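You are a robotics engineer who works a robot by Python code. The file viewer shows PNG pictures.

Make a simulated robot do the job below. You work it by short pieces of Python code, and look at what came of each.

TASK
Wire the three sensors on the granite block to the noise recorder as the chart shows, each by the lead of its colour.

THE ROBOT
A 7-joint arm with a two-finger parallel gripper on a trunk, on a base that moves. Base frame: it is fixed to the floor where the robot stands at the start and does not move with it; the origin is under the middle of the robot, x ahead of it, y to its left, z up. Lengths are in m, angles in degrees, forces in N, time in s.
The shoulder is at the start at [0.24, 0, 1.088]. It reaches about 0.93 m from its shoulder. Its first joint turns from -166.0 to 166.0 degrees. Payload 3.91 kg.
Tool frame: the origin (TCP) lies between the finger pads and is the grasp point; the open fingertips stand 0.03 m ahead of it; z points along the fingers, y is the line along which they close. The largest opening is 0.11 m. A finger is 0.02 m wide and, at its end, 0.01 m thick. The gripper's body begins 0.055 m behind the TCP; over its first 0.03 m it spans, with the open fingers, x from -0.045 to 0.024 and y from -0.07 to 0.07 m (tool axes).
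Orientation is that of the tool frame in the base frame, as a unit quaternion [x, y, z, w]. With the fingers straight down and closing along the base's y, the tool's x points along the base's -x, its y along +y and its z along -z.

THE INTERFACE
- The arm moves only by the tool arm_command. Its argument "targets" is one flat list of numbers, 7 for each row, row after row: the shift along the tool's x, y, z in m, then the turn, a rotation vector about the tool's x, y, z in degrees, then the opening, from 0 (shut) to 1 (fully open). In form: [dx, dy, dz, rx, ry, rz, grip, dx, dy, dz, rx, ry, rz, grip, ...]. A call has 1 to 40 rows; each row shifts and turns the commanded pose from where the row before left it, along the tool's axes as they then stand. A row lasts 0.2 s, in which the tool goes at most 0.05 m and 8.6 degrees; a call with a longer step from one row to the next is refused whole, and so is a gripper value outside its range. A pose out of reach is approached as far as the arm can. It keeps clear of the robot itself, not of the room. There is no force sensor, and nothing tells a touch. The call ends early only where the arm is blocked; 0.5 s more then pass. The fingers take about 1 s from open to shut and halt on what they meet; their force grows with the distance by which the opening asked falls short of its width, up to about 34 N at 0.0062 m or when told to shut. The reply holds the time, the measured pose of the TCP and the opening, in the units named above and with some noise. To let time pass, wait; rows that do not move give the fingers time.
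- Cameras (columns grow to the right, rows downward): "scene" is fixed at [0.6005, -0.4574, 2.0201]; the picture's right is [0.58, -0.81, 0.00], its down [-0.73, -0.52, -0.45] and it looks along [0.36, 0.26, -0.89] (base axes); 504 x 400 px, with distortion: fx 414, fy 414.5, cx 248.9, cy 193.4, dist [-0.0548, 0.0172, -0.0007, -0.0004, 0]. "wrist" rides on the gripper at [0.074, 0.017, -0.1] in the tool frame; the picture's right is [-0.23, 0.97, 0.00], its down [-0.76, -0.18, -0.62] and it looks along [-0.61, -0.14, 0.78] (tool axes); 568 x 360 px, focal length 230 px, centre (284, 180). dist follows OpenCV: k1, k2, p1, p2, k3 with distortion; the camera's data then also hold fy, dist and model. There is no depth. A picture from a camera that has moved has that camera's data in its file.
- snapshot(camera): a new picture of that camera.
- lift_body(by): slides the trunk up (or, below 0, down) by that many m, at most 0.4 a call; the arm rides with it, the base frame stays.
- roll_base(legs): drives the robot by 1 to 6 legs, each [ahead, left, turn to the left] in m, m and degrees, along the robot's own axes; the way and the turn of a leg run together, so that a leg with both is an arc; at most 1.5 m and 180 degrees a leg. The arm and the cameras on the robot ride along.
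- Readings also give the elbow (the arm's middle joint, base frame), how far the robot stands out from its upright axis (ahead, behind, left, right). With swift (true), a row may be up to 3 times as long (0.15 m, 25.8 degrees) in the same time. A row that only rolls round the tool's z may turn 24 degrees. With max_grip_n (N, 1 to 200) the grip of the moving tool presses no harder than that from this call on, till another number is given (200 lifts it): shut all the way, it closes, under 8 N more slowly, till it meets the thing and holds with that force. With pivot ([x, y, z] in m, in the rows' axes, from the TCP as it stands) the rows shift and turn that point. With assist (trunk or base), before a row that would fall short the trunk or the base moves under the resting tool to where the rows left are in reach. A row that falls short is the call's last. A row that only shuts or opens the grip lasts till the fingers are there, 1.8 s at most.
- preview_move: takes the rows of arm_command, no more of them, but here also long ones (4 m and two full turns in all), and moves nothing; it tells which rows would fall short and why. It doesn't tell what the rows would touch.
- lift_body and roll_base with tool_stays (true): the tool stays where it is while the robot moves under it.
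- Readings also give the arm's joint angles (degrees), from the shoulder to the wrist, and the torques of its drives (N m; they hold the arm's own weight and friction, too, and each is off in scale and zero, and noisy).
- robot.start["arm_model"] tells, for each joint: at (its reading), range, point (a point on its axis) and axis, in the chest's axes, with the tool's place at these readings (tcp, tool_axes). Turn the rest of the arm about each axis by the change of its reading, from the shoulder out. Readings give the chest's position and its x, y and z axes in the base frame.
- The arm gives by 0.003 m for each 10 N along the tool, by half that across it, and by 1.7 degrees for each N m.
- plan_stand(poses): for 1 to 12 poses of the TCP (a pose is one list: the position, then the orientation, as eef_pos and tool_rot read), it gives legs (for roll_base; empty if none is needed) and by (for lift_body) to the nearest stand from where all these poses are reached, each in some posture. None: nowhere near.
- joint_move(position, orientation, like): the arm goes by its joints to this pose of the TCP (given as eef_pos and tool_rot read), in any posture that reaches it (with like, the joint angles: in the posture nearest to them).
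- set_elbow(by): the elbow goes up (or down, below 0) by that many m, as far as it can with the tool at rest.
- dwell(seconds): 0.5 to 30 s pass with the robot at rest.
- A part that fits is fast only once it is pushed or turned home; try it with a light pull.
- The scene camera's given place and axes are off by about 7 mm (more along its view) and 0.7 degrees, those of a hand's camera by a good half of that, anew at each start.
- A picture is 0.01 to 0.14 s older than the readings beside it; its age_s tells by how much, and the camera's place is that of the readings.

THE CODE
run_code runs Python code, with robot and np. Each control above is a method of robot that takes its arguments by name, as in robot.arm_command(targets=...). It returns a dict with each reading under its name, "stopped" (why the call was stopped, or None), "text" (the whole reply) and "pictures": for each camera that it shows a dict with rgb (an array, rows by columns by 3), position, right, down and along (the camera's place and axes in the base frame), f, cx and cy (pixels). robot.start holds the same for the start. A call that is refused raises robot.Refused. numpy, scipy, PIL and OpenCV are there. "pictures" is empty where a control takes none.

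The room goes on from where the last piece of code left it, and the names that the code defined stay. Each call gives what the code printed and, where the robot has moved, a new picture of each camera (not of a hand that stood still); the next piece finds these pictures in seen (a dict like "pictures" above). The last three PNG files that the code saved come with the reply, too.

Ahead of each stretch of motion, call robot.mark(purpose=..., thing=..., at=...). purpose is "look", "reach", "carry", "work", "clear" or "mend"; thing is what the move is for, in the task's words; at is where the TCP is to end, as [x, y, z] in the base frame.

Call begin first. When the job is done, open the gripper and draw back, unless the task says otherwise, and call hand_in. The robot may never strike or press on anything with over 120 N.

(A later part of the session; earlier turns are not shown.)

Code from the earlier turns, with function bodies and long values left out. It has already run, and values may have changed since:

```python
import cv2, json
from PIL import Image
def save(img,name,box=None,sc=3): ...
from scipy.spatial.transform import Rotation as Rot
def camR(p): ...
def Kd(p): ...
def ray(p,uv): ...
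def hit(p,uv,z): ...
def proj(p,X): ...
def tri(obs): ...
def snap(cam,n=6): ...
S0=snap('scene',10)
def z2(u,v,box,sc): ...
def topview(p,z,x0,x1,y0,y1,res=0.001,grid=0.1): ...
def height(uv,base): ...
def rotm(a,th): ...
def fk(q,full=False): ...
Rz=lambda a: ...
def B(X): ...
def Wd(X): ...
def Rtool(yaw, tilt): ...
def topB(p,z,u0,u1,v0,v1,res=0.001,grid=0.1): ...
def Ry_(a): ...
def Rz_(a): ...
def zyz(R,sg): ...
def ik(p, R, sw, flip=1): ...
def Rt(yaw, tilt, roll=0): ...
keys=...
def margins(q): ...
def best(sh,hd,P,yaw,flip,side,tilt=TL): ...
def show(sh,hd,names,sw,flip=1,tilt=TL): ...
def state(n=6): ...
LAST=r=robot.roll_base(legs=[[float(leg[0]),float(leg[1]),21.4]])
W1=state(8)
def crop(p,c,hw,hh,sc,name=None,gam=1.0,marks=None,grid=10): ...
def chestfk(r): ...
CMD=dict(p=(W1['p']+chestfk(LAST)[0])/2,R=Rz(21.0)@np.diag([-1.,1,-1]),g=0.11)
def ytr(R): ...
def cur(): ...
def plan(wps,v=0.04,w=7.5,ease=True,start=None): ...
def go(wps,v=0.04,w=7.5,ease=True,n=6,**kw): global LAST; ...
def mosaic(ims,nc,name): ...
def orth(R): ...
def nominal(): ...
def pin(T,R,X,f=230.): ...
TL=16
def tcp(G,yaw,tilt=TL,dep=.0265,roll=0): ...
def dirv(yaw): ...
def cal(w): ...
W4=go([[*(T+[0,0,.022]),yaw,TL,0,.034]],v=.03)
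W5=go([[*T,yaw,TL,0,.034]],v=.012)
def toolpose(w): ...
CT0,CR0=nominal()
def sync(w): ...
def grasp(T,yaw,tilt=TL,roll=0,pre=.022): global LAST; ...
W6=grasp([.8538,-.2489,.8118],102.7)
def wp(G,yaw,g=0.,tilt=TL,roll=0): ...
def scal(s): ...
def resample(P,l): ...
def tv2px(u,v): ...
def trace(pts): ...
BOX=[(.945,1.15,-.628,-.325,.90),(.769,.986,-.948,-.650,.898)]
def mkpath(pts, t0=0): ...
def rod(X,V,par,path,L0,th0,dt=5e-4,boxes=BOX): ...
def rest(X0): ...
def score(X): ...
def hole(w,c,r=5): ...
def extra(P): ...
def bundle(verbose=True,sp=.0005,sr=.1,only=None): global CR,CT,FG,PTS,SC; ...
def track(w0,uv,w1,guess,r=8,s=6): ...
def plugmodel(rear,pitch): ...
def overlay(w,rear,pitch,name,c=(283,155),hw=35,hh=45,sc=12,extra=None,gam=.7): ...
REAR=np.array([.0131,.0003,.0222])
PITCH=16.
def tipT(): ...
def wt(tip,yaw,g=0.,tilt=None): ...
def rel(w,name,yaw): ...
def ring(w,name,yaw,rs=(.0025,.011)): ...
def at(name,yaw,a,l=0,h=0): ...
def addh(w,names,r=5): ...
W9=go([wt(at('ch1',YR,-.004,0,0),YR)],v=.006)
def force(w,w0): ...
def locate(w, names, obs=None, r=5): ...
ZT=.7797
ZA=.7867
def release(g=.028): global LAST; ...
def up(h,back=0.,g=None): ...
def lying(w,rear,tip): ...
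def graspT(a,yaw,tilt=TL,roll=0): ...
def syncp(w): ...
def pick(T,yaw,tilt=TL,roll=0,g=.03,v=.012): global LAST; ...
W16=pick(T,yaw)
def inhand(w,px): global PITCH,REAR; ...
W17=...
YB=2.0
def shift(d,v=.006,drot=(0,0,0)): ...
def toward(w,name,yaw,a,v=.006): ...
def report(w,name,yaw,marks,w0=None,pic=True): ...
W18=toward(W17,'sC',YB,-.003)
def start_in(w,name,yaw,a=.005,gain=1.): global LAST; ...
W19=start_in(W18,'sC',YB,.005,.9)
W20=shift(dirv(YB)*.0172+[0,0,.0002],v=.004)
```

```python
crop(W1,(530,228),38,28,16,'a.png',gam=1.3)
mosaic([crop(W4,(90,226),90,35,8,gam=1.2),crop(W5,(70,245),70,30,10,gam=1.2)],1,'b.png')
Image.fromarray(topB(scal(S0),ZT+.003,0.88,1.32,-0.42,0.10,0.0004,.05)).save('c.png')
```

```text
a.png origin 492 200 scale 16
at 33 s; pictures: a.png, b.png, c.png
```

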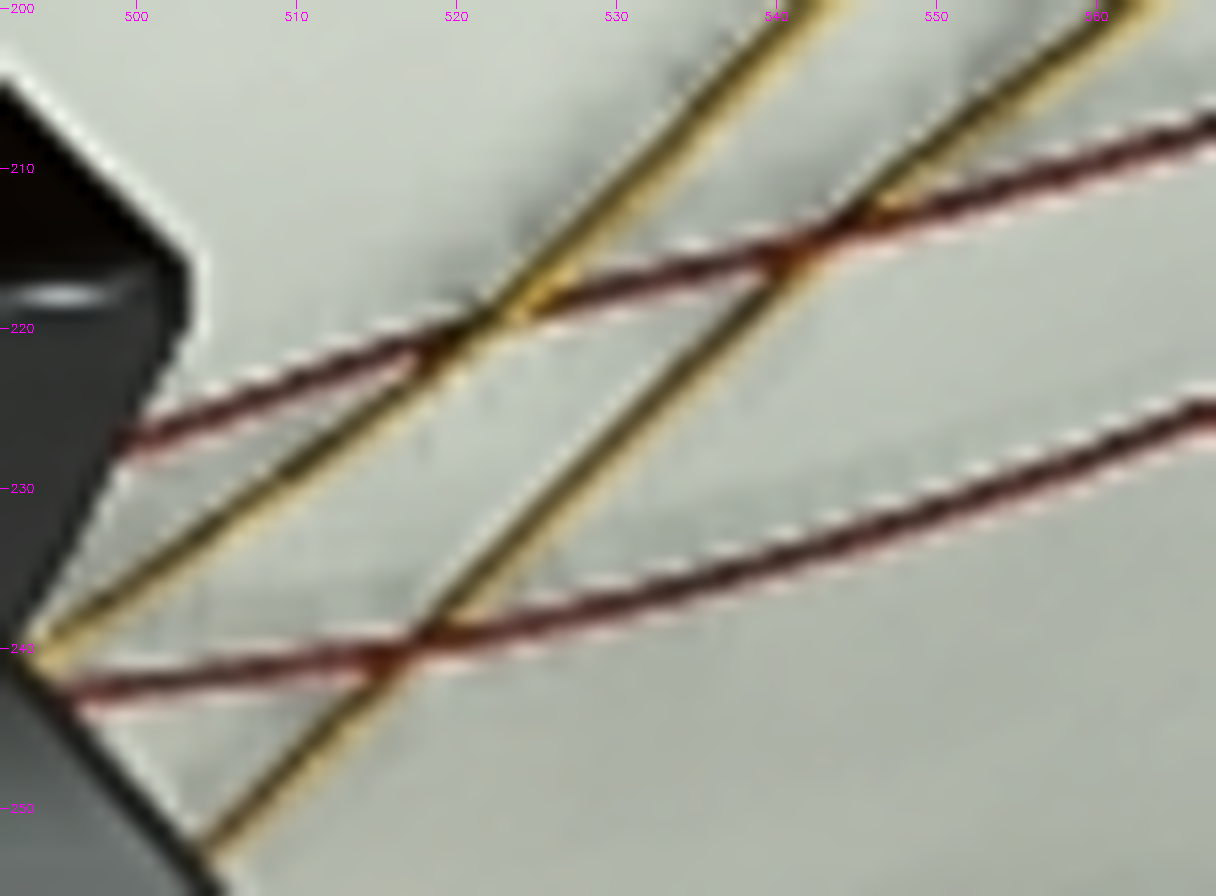

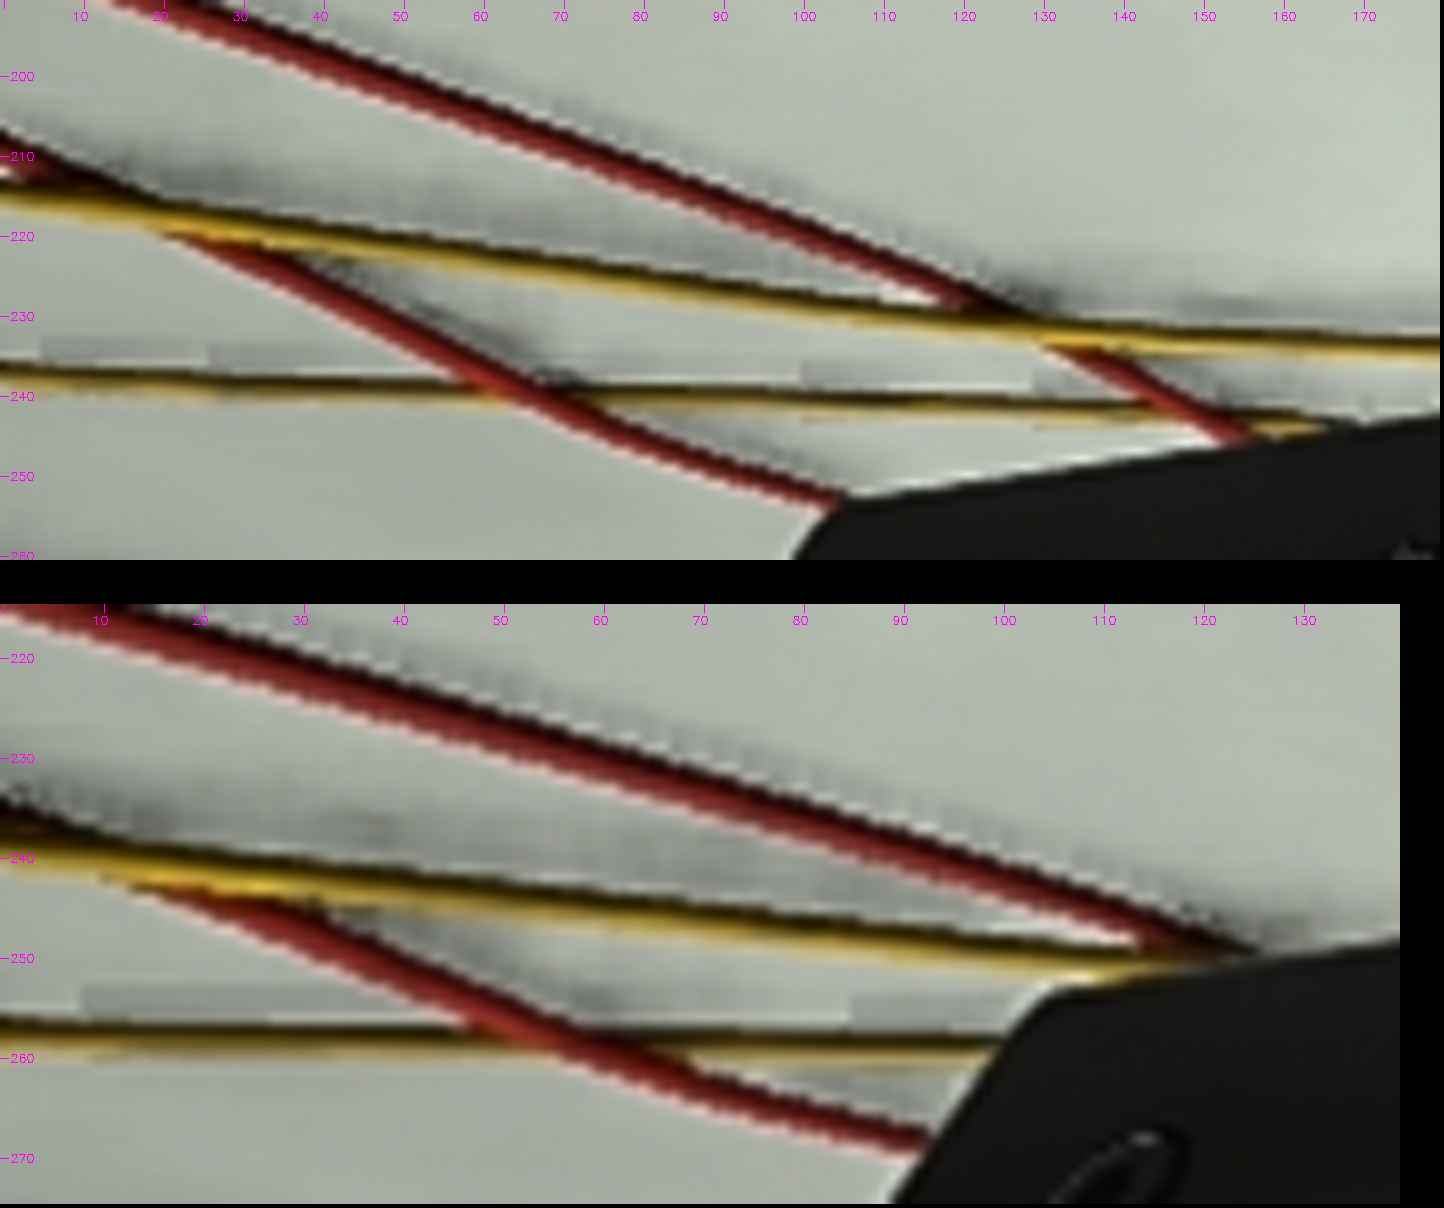

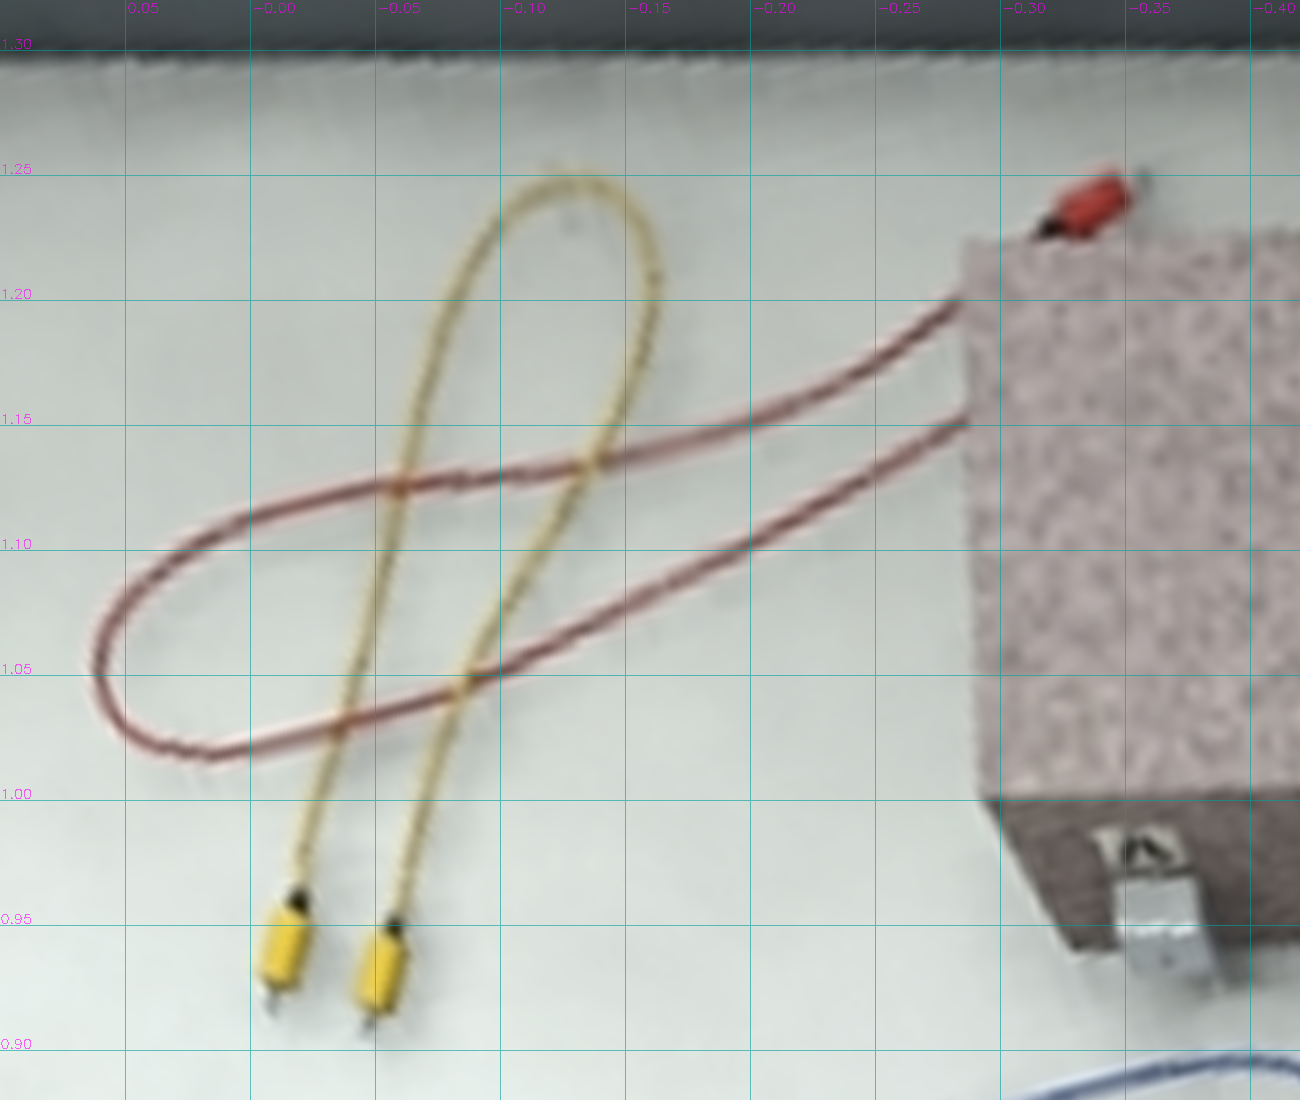

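```python
W21=shift(-dirv(YB)*.0072,v=.004)
report(W21,'sC',YB,['sB'],W18,pic=False)
print(hole(W20,proj(cal(W20),PTS['sB'])[0]),hole(W21,proj(cal(W21),PTS['sB'])[0]))
import shutil
keys.update(yl=((.939,-.016,.812),166),un=((1.05,.18,.85),125),Bs=((.905,-.478,.877),2),y2=((.88,-.03,.812),110),ch3=((.75,-.834,.85),0),r1=((1.234,-.331,.812),-55),A=((.90,-.378,.856),2),ch4=((.75,-.904,.85),0))
for sh in[(.535,-.23,1.085)]:
    show(sh,0,['yl','un','Bs','y2','ch3'],78,1,16);print('flipped');show(sh,0,['r1','A','ch4'],78,-1,16)
```

```text
rows 3 stopped None | at [ 0.9039 -0.5787  0.8563] [ 2.3 16.4 -0. ] err mm [2.7 0.7 1.1] g 0.0124 
  q [-15.4  95.9 100.5 103.6 103.5  78.9  86.8] elbow [ 0.7955 -0.2289  1.1194] tau [ 0.39 17.67 -8.2  -0.43  0.13 -0.49  0.06]
locate ['sB'] cost 0.8 [-0.6  0.1 -0.4]
tip [15.8821  0.275  -0.8253] [ 2.2 16.5 -0. ] F [-2.   2.   3.1]
(459.44, 161.36) (459.63, 162.17)
  yl [-73.  94. 104. 102.  85.  91. -14.] 24
  un [-63.  93. 102.  60.  95.  90.  58.] 25
  Bs [-23. 100.  97. 124. 101.  82.  75.] 23
  y2 [-82.  95. 105. 124. 102.  89.  27.] 23
  ch3 [ 40.  94. 102.  71.  97.  86.  67.] 29
flipped
  r1 [ -22.   90.  104.   54. -105.  -64.   26.] 34
  A [-40.  99. 100. 134. -73. -79. -99.] 13
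  ch4 [  55.   92.  102.   44.  -84.  -85. -100.] 30
at 34 s; pictures: scene, wrist
```

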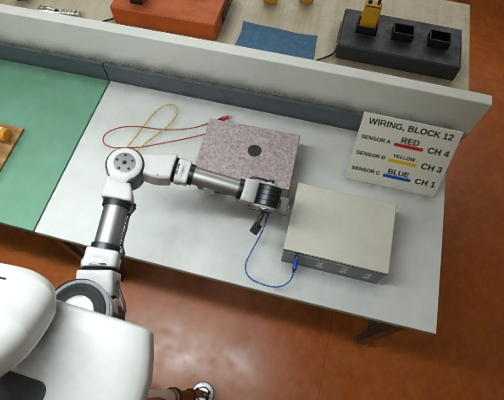

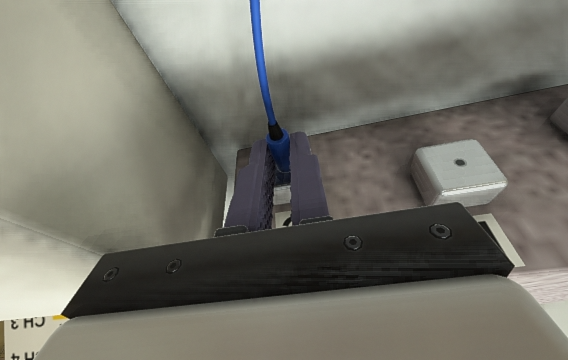

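```python
robot.mark(purpose='clear',thing='blue lead',at=list(map(float,Wd(up(.035)[:3]))))
release()
syncp(W21)
G=np.array([.9395,-.016,ZA]);yaw=165.7
robot.mark(purpose='reach',thing='yellow lead',at=list(map(float,Wd(tcp(G,yaw)))))
step=np.array([.092,.056,0])
W22=go([up(.035,.004),wp([.83,-.45,.89],38,.034),wp([.825,-.25,.89],105,.034),wp(G-step+[0,0,.075],yaw-4,.034)],v=.04)
r0=LAST;LAST=robot.roll_base(legs=[[.092,.056,0]]);print(LAST['text'])
W23=state()
dth=LAST['robot x, y, heading'][2]-r0['robot x, y, heading'][2];CMD['R']=Rz(dth)@CMD['R'];syncp(W23);print(B(CMD['p']),ytr(CMD['R']),ytr(toolpose(W23)[1]))
crop(W23,(285,100),100,80,6,'a.png',gam=.9)
```

```text
opened 0.0283
rows 27 stopped None | at [ 0.8533 -0.0764  0.8888] [161.6  15.5  -0.2] err mm [-1.2 -2.1  1.6] g 0.0334 
  q [-73.6 102.2  99.8 102.8  77.7  93.2  -9. ] elbow [0.5755 0.0406 1.1562] tau [-0.06 17.31 -8.27 -1.99 -0.04 -0.05  0.08]
time: 41.9
eef_pos: [0.8861, 0.3279, 0.8887]
tool_rot: [0.99, 0.028, -0.135, 0.002]
grip_width: 0.0334
joint angles: [-73.6, 102.3, 99.8, 102.9, 77.8, 93.2, -9.0]
joint torques: [0.45, 16.72, -7.93, -2.12, -0.19, 0.09, 0.17]
elbow: [0.585, 0.3313, 1.156]
trunk travel left (down, up): [-0.6, 0.082]
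robot x, y, heading: [0.3543, -0.1082, 21.0]
stands out: [0.768, 0.34, 0.401, 0.34]
chest position: [0.4856, -0.0582, 1.0854]
chest axes: [[0.9327, 0.3605, -0.0004], [-0.3605, 0.9327, -0.0001], [0.0004, 0.0003, 1.0]]
[ 0.9437 -0.0182  0.8888] (np.float64(161.6), np.float64(15.999999999999996), np.float64(1.2722218725854067e-14)) (np.float64(161.76846175089187), np.float64(15.552054793780451), np.float64(-0.21535029364586522))
a.png origin 185 20 scale 6
at 42 s; pictures: scene, wrist, a.png
```

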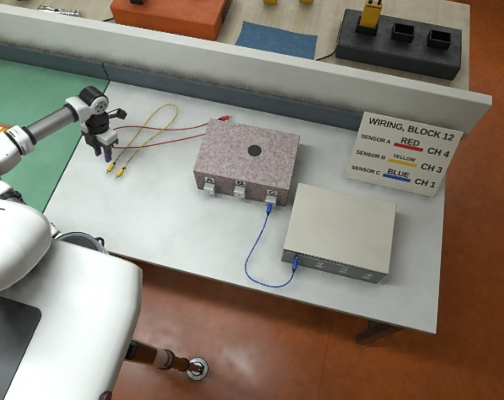

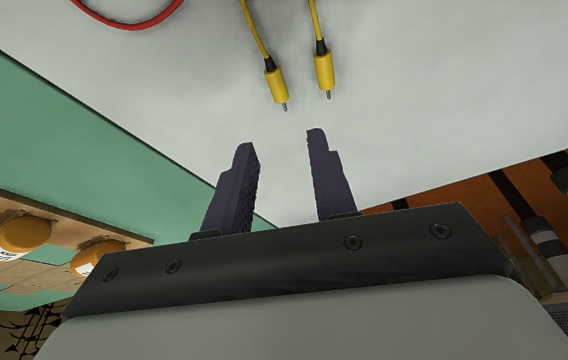

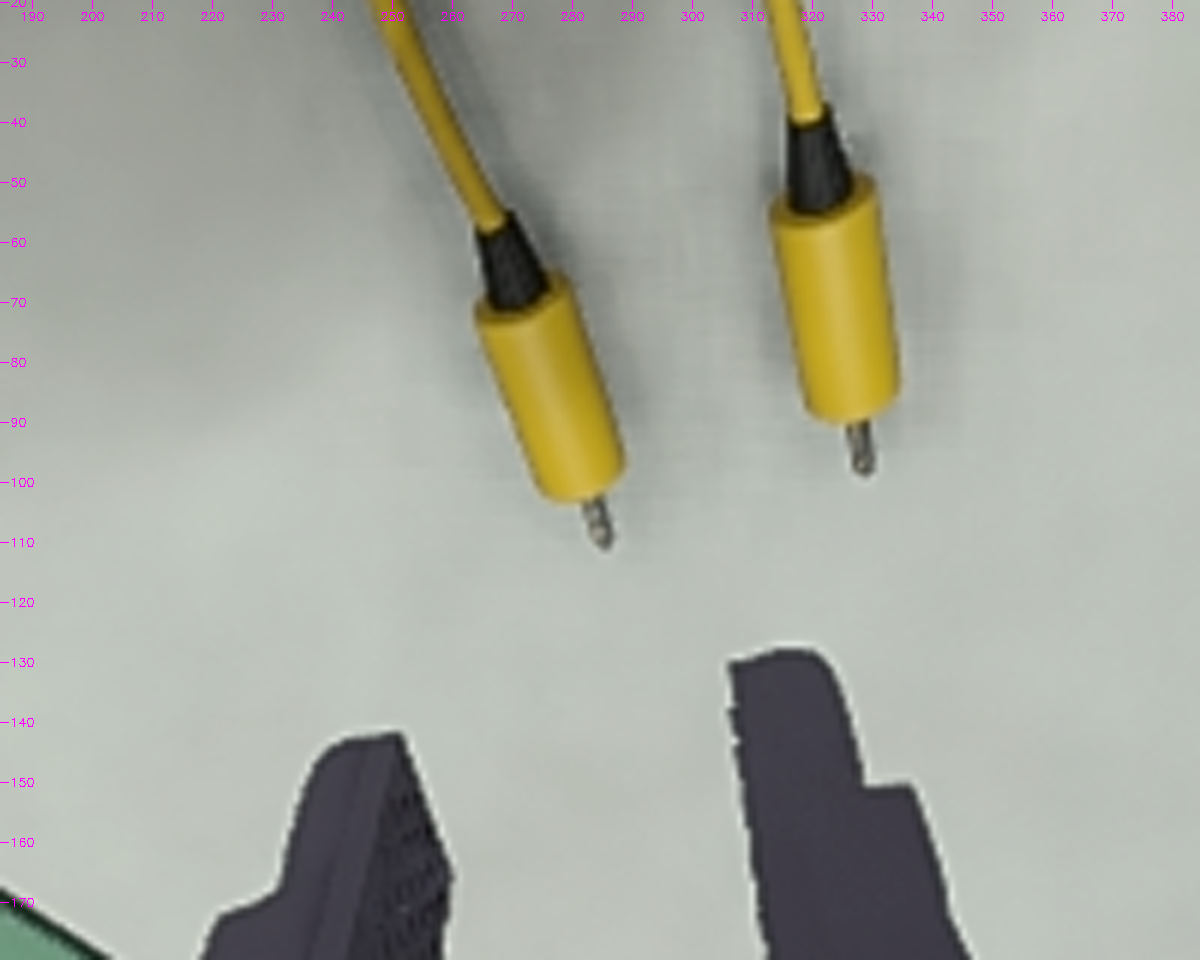

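```python
a,yaw=lying(W23,(271.8,69.3),(285.6,111.0));a2,yaw2=lying(W23,(321.8,52.7),(328.9,98.8))
T=graspT(a,yaw);print(T)
CMD['R']=Rot.from_matrix([CMD['R'],toolpose(W23)[1]]).mean().as_matrix()
def pick(T,yaw,tilt=TL,roll=0,g=.032,v=.025,pre=None):
    global LAST
    rows,p,R,Q=plan(([] if pre is None else pre)+[[*T,yaw,tilt,roll,g]],v=v)
    rows=np.vstack([rows,[0,0,0,0,0,0,0]])
    LAST=r=robot.arm_command(targets=[float(x) for x in rows.ravel()]);CMD.update(p=p,R=R,g=0.)
    s=state();print(r['stopped'],'g',s['g'],'at',B(toolpose(s)[0]),np.round(ytr(toolpose(s)[1]),1),'cmd',B(p),'tau',s['tau']);return s
W24=pick(T+[0,0,.0003],yaw,v=.022,pre=[[*(T+[0,0,.025]),yaw,TL,0,.032]])
overlay(W24,REAR,PITCH,'a.png',c=(305,150),hw=60,hh=45,sc=9)
```

```text
rear [ 0.9508 -0.0193  0.7867] len 0.0411 yaw 165.0
rear [ 0.9413 -0.0581  0.7867] len 0.0414 yaw 165.5
[ 0.9446 -0.0176  0.8118]
None g 0.0126 at [ 0.9446 -0.0163  0.8126] [164.8  15.7  -0.1] cmd [ 0.9446 -0.0176  0.8121] tau [ 0.56 16.69 -7.72 -1.26 -0.22 -0.02  0.1 ]
at 44 s; pictures: scene, wrist, a.png
```

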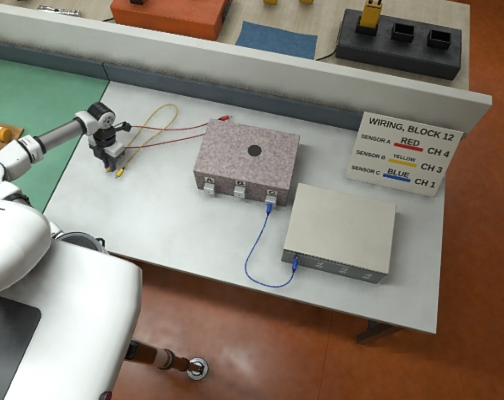

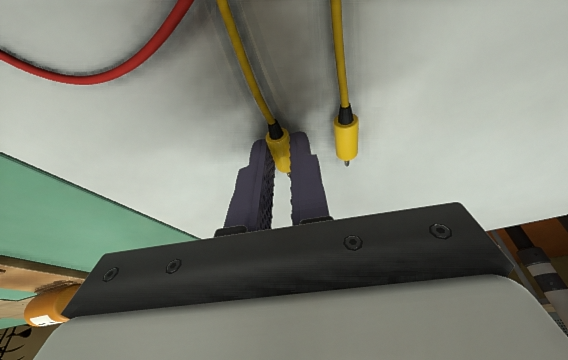

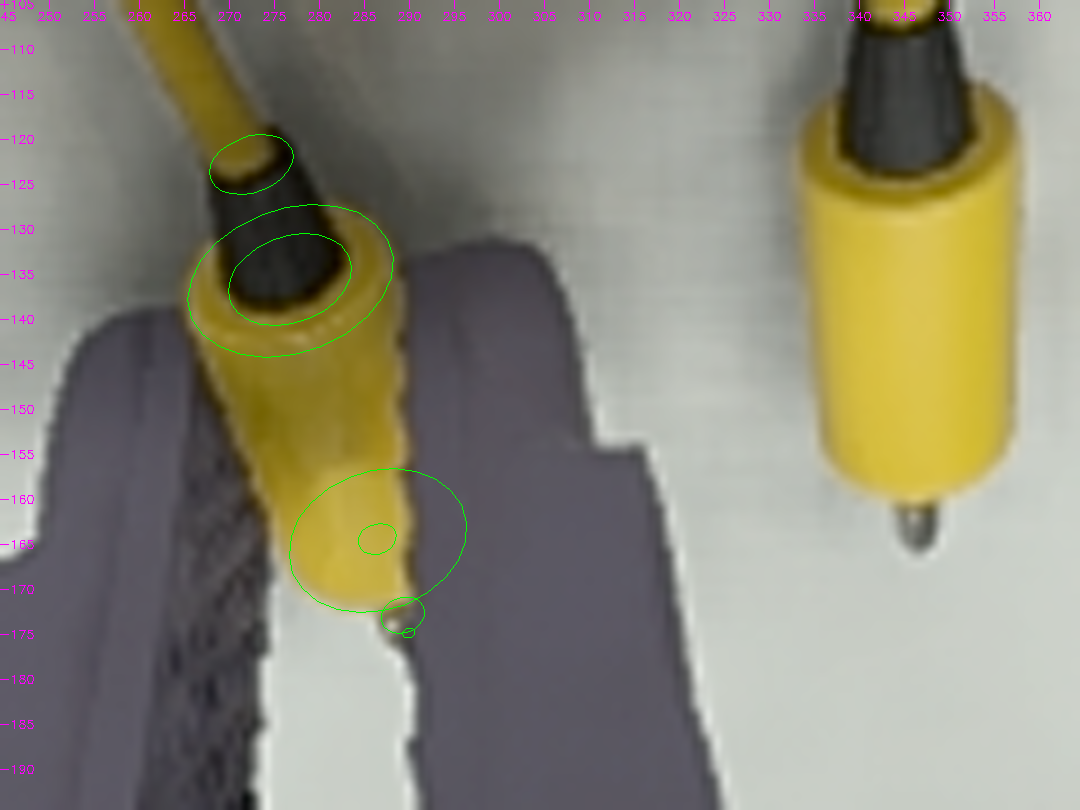

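```python
mosaic([crop(w,(287,172),10,10,20,grid=5,gam=.8) for w in(W6,W16,W24)]+[crop(w,(275,131),13,13,15,grid=5,gam=.6) for w in(W6,W16,W24)],3,'b.png')
lying(W24,(345.3,120.3),(346.6,165.7))
inhand(W24,(276.6,134.7));print(pin(CT,CR,tipT()))
syncp(W24)
robot.mark(purpose='carry',thing='yellow lead, out from under the red lead',at=list(map(float,Wd(tcp([1.045,.185,.85],128)))))
W25=go([wp([.943,.01,.803],160),wp([.975,.10,.815],145),wp([1.04,.18,.85],128)],v=.035)
S1=snap('scene');Image.fromarray(topB(scal(S1),ZT+.003,0.85,1.32,-0.42,0.25,0.0006,.05)).save('a.png')
```

```text
rear [ 0.9413 -0.0572  0.7867] len 0.0411 yaw 165.6
REAR [0.0141 0.0003 0.0229] PITCH 15.697071167698358
[290.3684 176.0449]
rows 8 stopped None | at [1.0448 0.173  0.877 ] [128.   15.8  -0.1] err mm [ 0.3 -1.2  1.5] g 0.0126 
  q [-62.9  98.1 105.8  61.3  88.1  89.3  54.6] elbow [0.7254 0.0698 1.1254] tau [-0.31 21.94 -6.45 -2.47  0.16 -0.15  0.07]
at 46 s; pictures: scene, wrist, b.png, a.png
```

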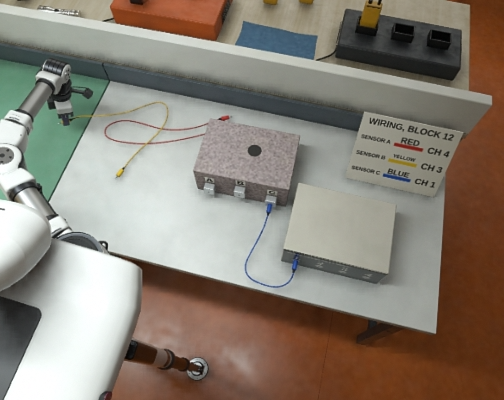

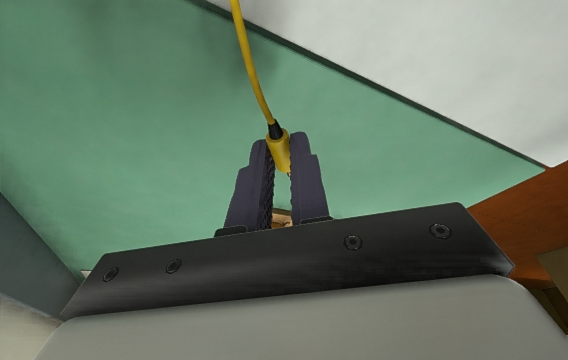

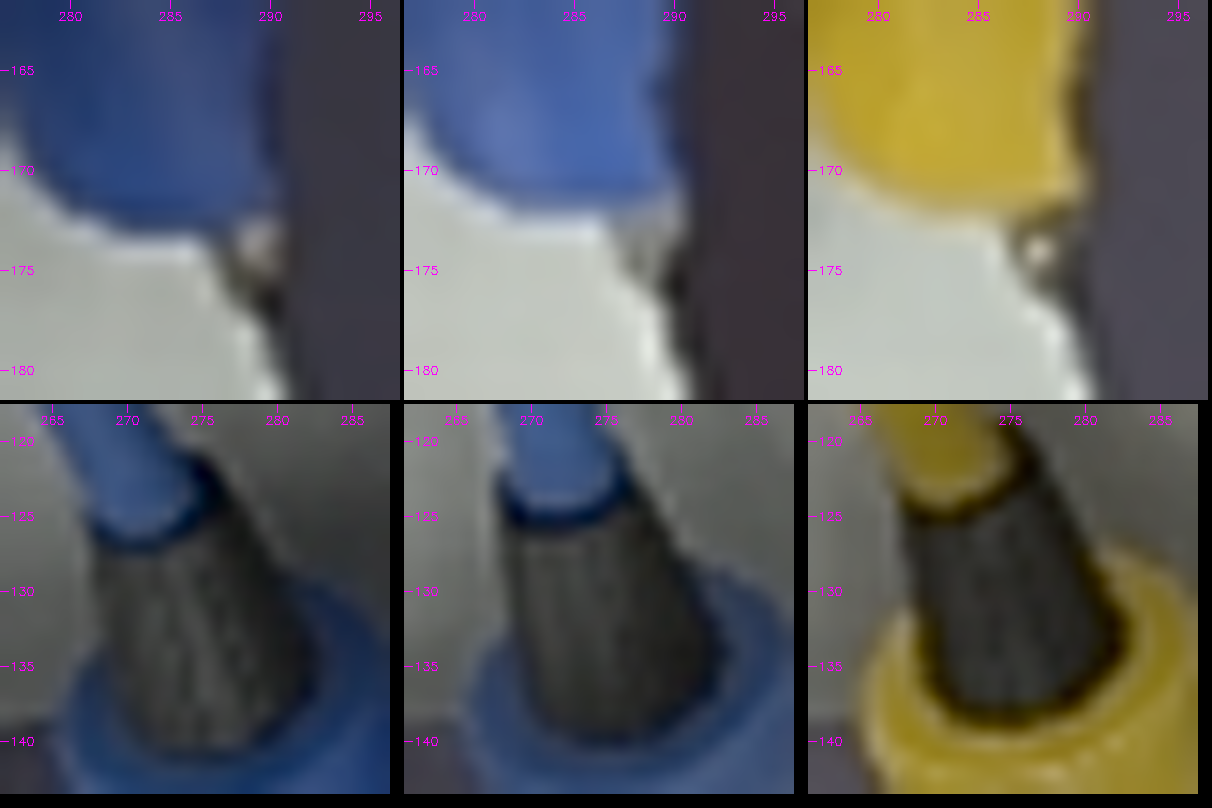

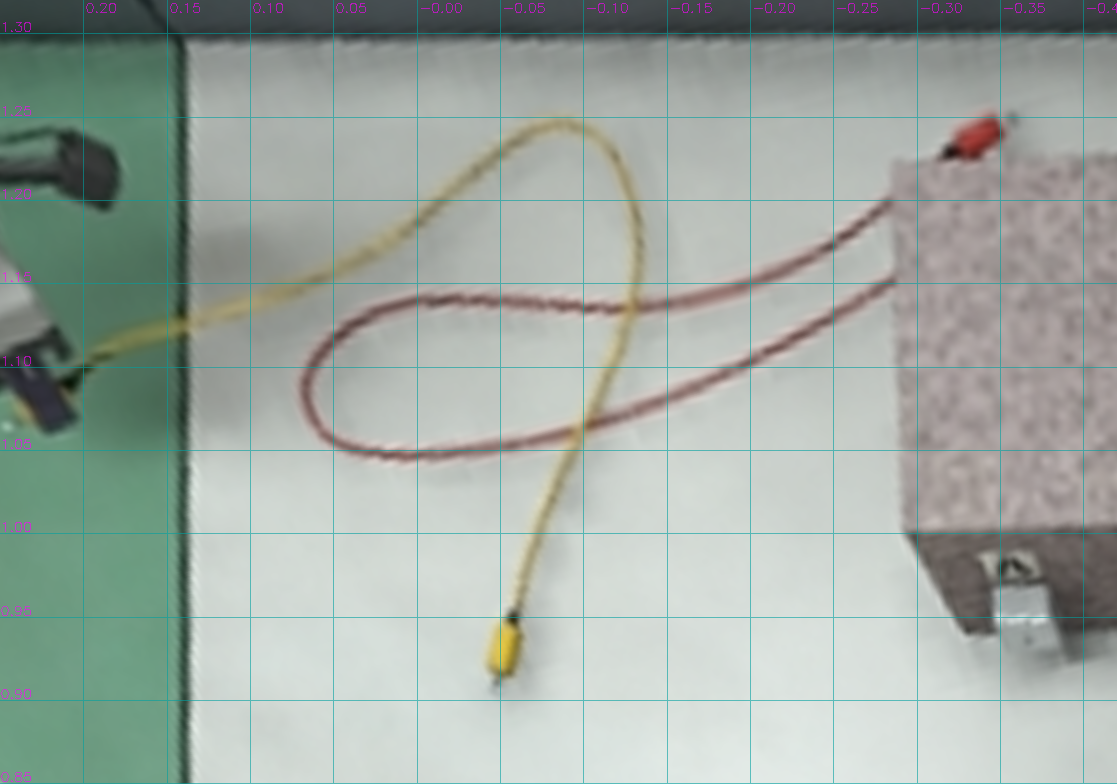

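```python
from PIL import ImageDraw
def px2b(pts,u1=1.32,v1=.10,res=.0004): return np.array([[u1-y*res,v1-x*res,ZT+.003] for x,y in pts])
yel=px2b([(300,890),(315,820),(343,725),(375,610),(400,485),(435,340),(490,235),(570,185),(635,215),(655,290),(630,390),(588,465),(520,580),(462,690),(420,820),(397,915)])
red=px2b([(1035,237),(960,300),(870,365),(750,422),(590,465),(400,488),(250,520),(140,590),(100,670),(130,735),(210,756),(340,730),(462,692),(600,620),(750,545),(870,478),(965,420),(1090,340)])
Cy,Ly=resample(yel,.022);Cr,Lr=resample(red,.022);print(Ly,Lr)
def mk(C,y0,y1):
    X=np.vstack([C[0]+.0245*dirv(y0),C,C[-1]+.0245*dirv(y1)]);X[[0,1,-2,-1],2]=ZA;return X
XY=mk(Cy,165,165.5);LY,thY=rest(XY)
parS=[np.array([3.8e-4,1.1e-4,4e-4,2.2e-4,5e-4,3e-4]),np.array([.014,.004,.007,.004,.012,.009]),np.array([.26,.19,.42,.3,.46,.27]),np.full(6,.0002),np.array([1,.9,.87,.8,1,1])]
def draw(Xs,name,u1=1.35,u0=.4,v1=.25,v0=-1.0,res=.001):
    im=np.full((int((u1-u0)/res),int((v1-v0)/res),3),255,np.uint8);f=lambda p:(int((v1-p[1])/res),int((u1-p[0])/res))
    for b in BOX: cv2.rectangle(im,f((b[0],b[2])),f((b[1],b[3])),(120,120,120),2)
    cv2.line(im,f((.663,v1)),f((.663,v0)),(0,0,0),1);cv2.line(im,f((1.298,v1)),f((1.298,v0)),(0,0,0),1)
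    for X,col in Xs:
        for x in X:
            if np.isfinite(x).all(): cv2.polylines(im,[np.array([f(p) for p in x])],False,col,1,cv2.LINE_AA);cv2.line(im,f(x[-1]),f(2*x[-1]-x[-2]*.5-x[-1]*.5),col,5)
    Image.fromarray(im).save(name)
g0=XY[0]
pa=mkpath([(0,g0,165),(.2,g0,165),(.3,[.943,.01,.803],160),(.55,[.975,.10,.815],145),(.65,[1.04,.18,.85],128),(.4,[1.04,.18,.85],128)])
XA,VA=rod(np.repeat(XY[None],6,0),np.zeros((6,len(XY),3)),parS,pa,LY,thY)
pb=mkpath([(0,[1.04,.18,.85],128),(.7,[1.04,.12,.96],110),(1.2,[.95,-.08,.96],65),(1.2,[.872,-.28,.895],28),(.9,[.868,-.44,.862],5),(.4,[.878,-.472,.852],2),(.6,[.905,-.478,.852],2),(.5,[.905,-.478,.852],2)])
XB,VB=rod(XA.copy(),VA.copy(),parS,pb,LY,thY)
draw([(XA,(200,160,0)),(XB,(0,0,200))],'a.png');print(XB[:,-1],XB[:,2:,2].max(1))
```

```text
0.6475358305819935 0.8864347314525874
[[ 0.9212 -0.037   0.7867]
 [ 0.9131 -0.0438  0.7867]
 [ 0.9242 -0.0402  0.7867]
 [ 0.9218 -0.0478  0.7867]
 [ 0.9294 -0.0369  0.7867]
 [ 0.912  -0.0392  0.7867]] [0.8473 0.8437 0.8471 0.8456 0.8476 0.8467]
at 46 s; pictures: a.png
```

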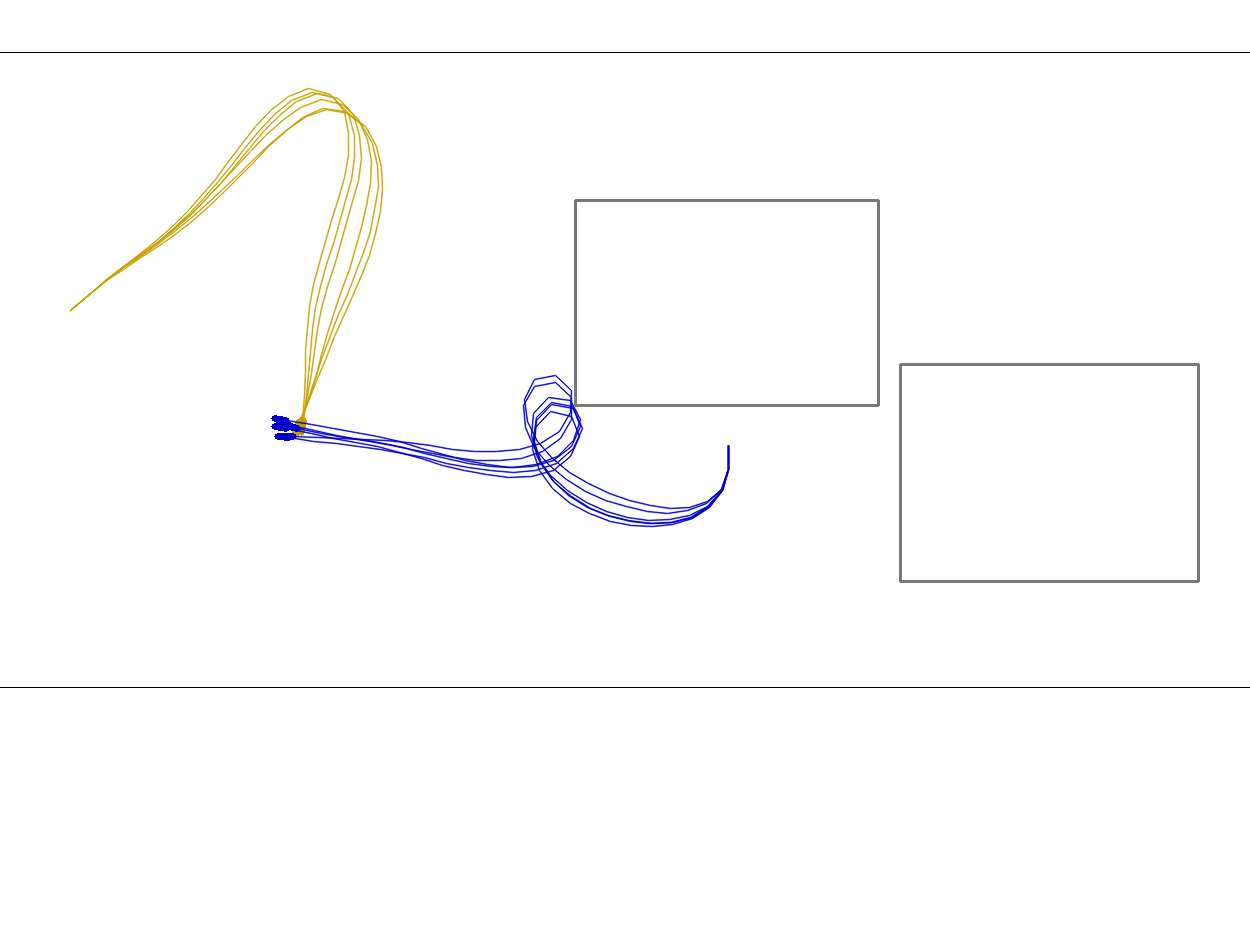

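```python
PITCH=15.1;print(pin(CT,CR,tipT()))
syncp(W25)
robot.mark(purpose='carry',thing='yellow lead',at=list(map(float,Wd(wt(at('sB',YB,.014),YB)[:3]))))
W26=go([wp([1.035,.125,.95],112),wp([.95,-.08,.96],66,tilt=12),wp([.872,-.28,.895],28,tilt=9),wt(at('sB',YB,-.026,.04,.01),5,tilt=14),wt(at('sB',YB,-.015,.006,0),YB)],v=.04)
locate(W26,['sA','sC']);print(rel(W26,'sB',YB))
overlay(W26,REAR,PITCH,'a.png',c=(280,170),extra=ring(W26,'sB',YB))
S1=snap('scene');Image.fromarray(topB(scal(S1),ZT+.003,0.6,1.32,-0.8,0.2,0.0008,.05)).save('b.png')
```

```text
[290.4113 176.516 ]
rows 21 stopped None | at [ 0.8721 -0.4727  0.8744] [ 2.  15.5 -0.2] err mm [ 1.9  1.3 -3.3] g 0.0126 
  q [-22.8 103.4  98.9 128.4  99.8  79.5  70.5] elbow [ 0.8718 -0.1307  1.1642] tau [-0.44 13.77 -7.25 -0.86  0.23 -0.25  0.13]
locate ['sA'] cost 0.1 [ 0.2 -0.1  0.1]
[-12.6196   6.0061  -2.7482]
at 51 s; pictures: scene, wrist, a.png, b.png
```

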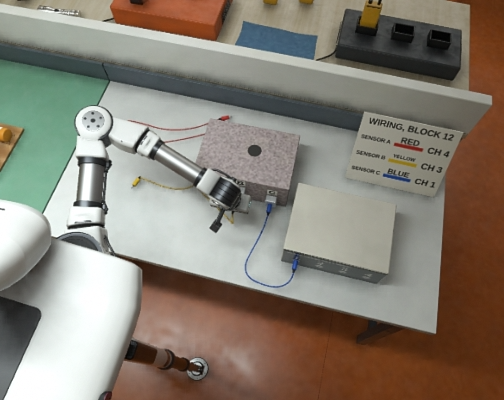

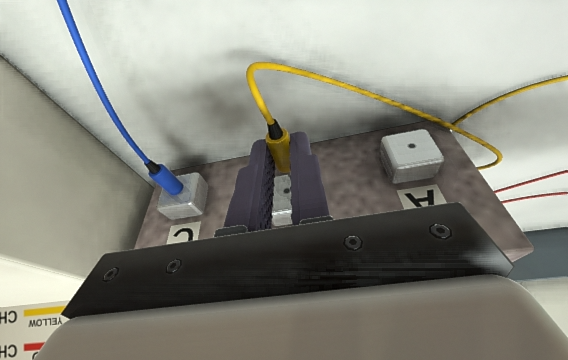

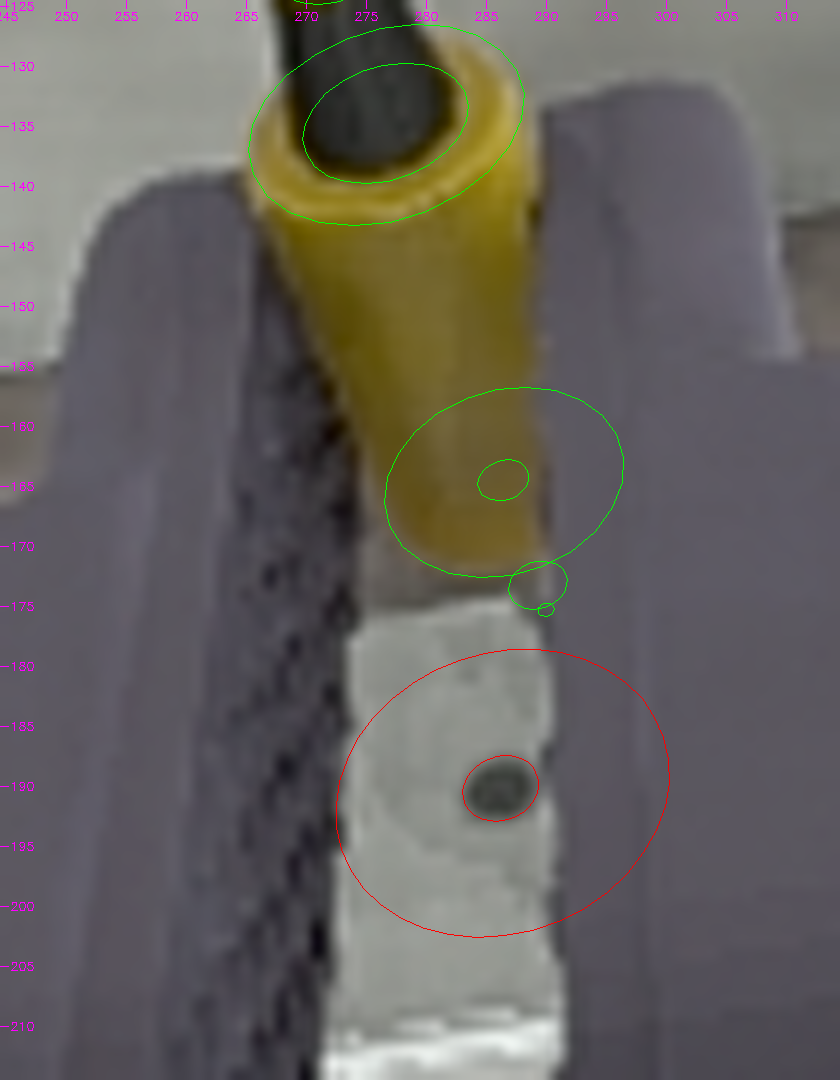

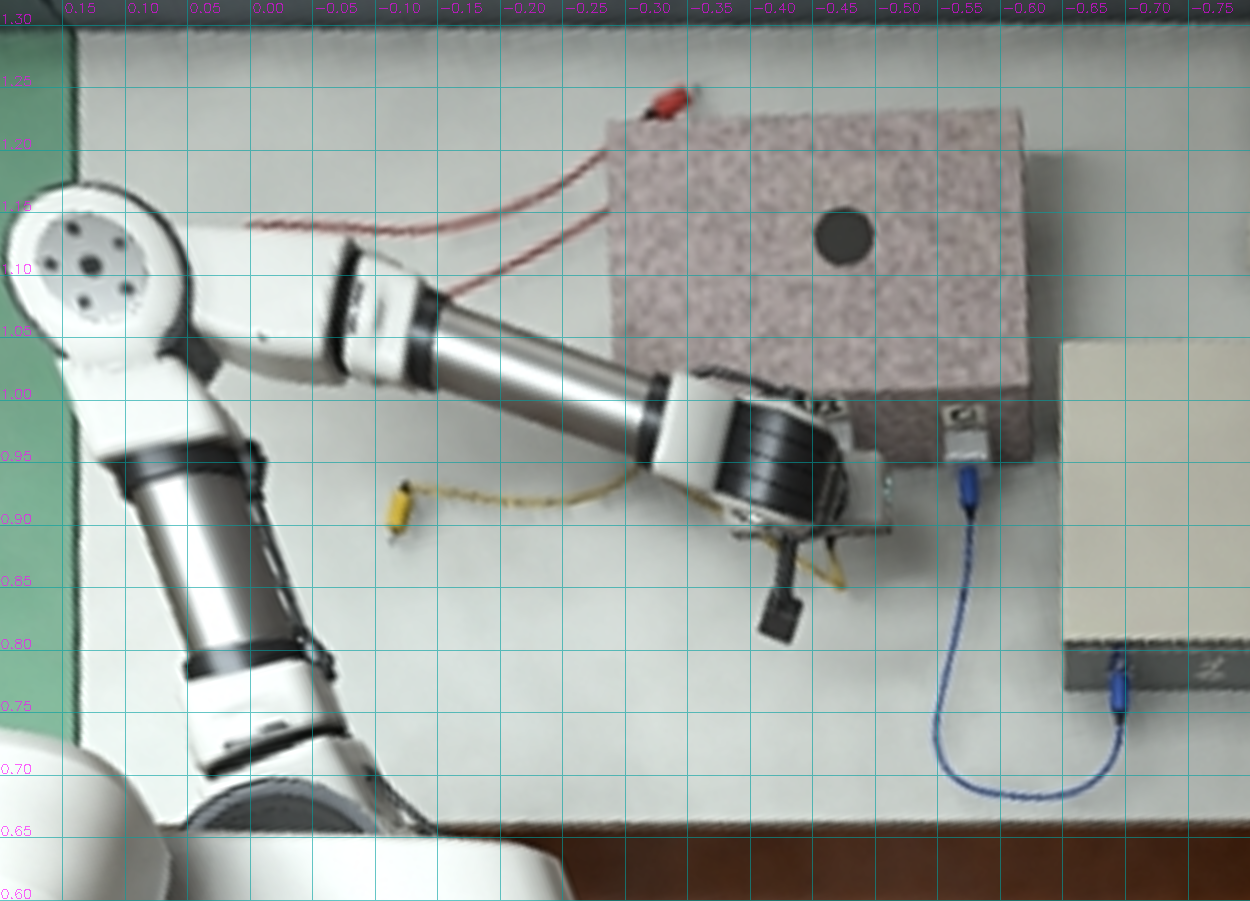

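```python
locate(W26,['sA'],obs=[('sB',hole(W26,(286.1,190.3),3))]);print(rel(W26,'sB',YB))
W27=toward(W26,'sB',YB,-.0035)
report(W27,'sB',YB,['sA'])
```

```text
locate ['sB', 'sA'] cost 0.2 [ 0.1 -0.1 -0. ]
[-12.664    6.0025  -2.8326]
rows 3 stopped None | at [ 0.882  -0.4786  0.8772] [ 2.1 15.4 -0.1] err mm [ 2.4  1.1 -3.3] g 0.0126 
  q [-22.3 103.4  98.8 126.6  99.3  79.4  71.8] elbow [ 0.8714 -0.1318  1.1601] tau [ 0.7  14.36 -7.84 -1.99  0.02 -0.1   0.15]
locate ['sA'] cost 0.7 [ 0.1 -0.5 -0.4]
tip [-3.7791  1.1775 -0.5801] [ 2.1 15.3 -0.1] F None
at 52 s; pictures: scene, wrist, a.png
```

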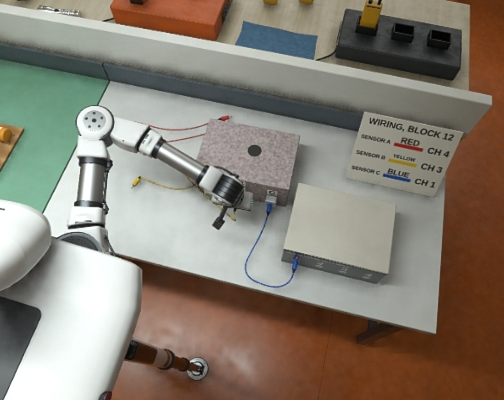

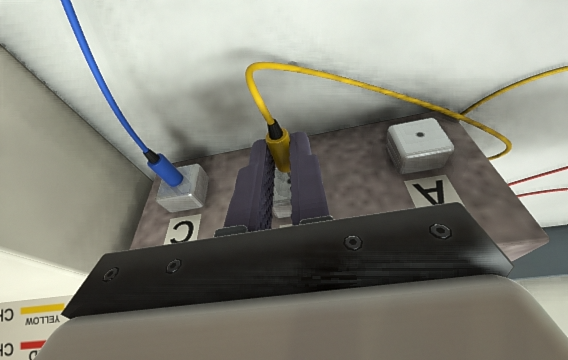

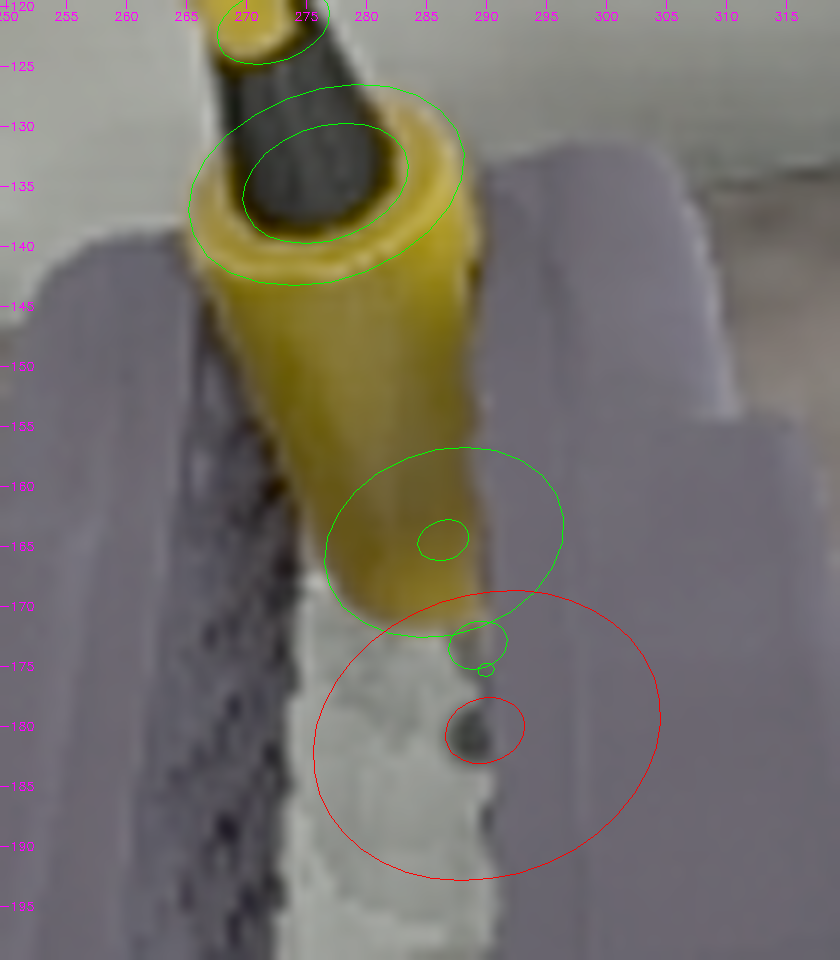

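```python
robot.mark(purpose='work',thing='yellow lead into sensor B',at=list(map(float,Wd(wt(at('sB',YB,.014),YB)[:3]))))
W28=start_in(W27,'sB',YB,.005,1.)
report(W28,'sB',YB,['sA'],W27)
```

```text
None
locate ['sA'] cost 1.3 [ 0.3 -0.7 -0.5]
tip [ 2.9331 -0.0719 -0.1064] [ 2.  15.3 -0.1] F [ 1.8  1.1 -0.3]
at 53 s; pictures: scene, wrist, a.png
```

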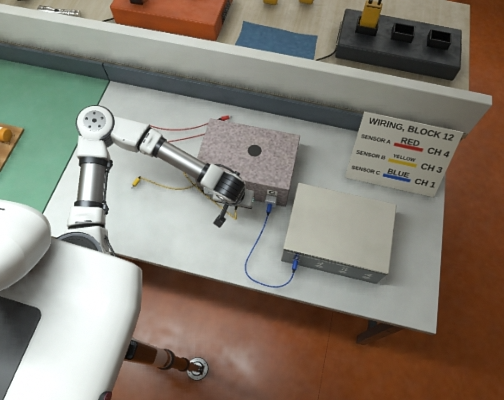

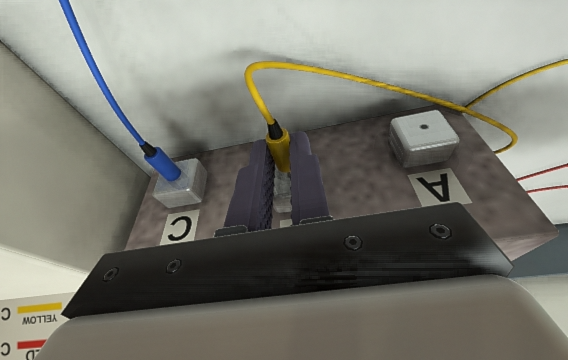

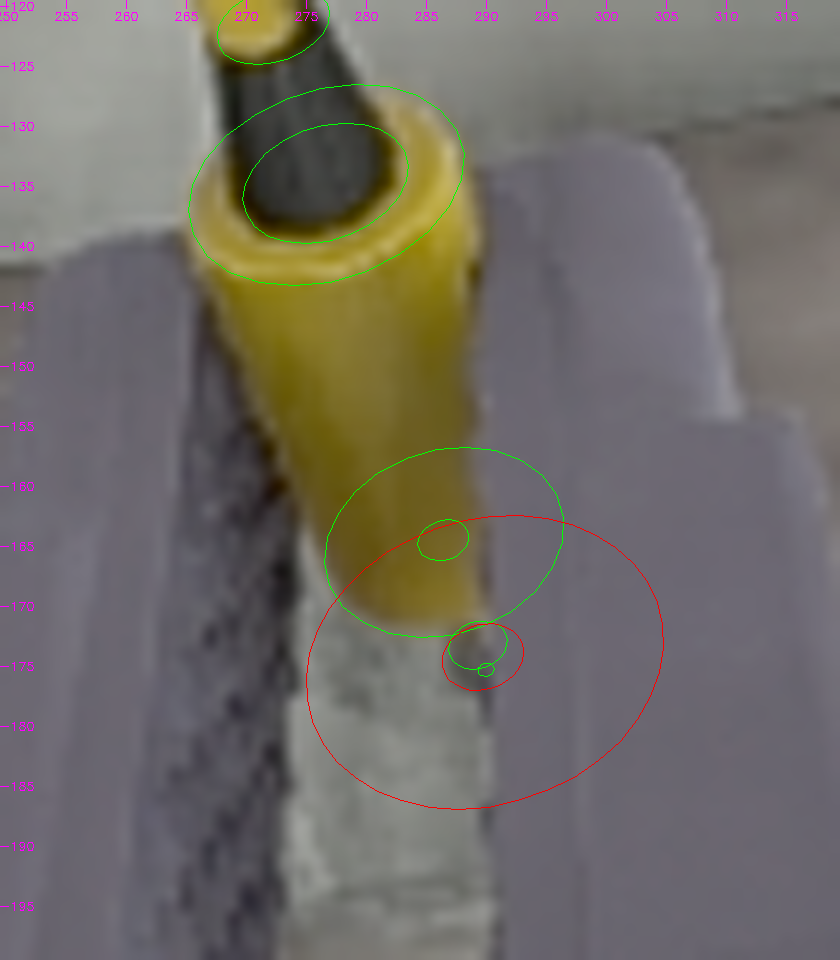

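```python
W29=shift(dirv(YB)*.0176,v=.004)
report(W29,'sB',YB,['sA'],W27)
```

```text
rows 6 stopped None | at [ 0.9002 -0.4787  0.8776] [ 2.  14.5  0.2] err mm [-5.8  1.2 -3.5] g 0.0126 
  q [-22.6 103.1  98.9 123.2  98.   78.9  75.7] elbow [ 0.8698 -0.1288  1.1622] tau [-1.67 17.02 -9.65 -6.99  3.11 -0.3   0.27]
locate ['sA'] cost 0.6 [0.5 0.1 0.4]
tip [14.933   0.1457 -0.2631] [ 2.  14.5  0.2] F [12.5 -2.6  1.4]
at 54 s; pictures: scene, wrist, a.png
```

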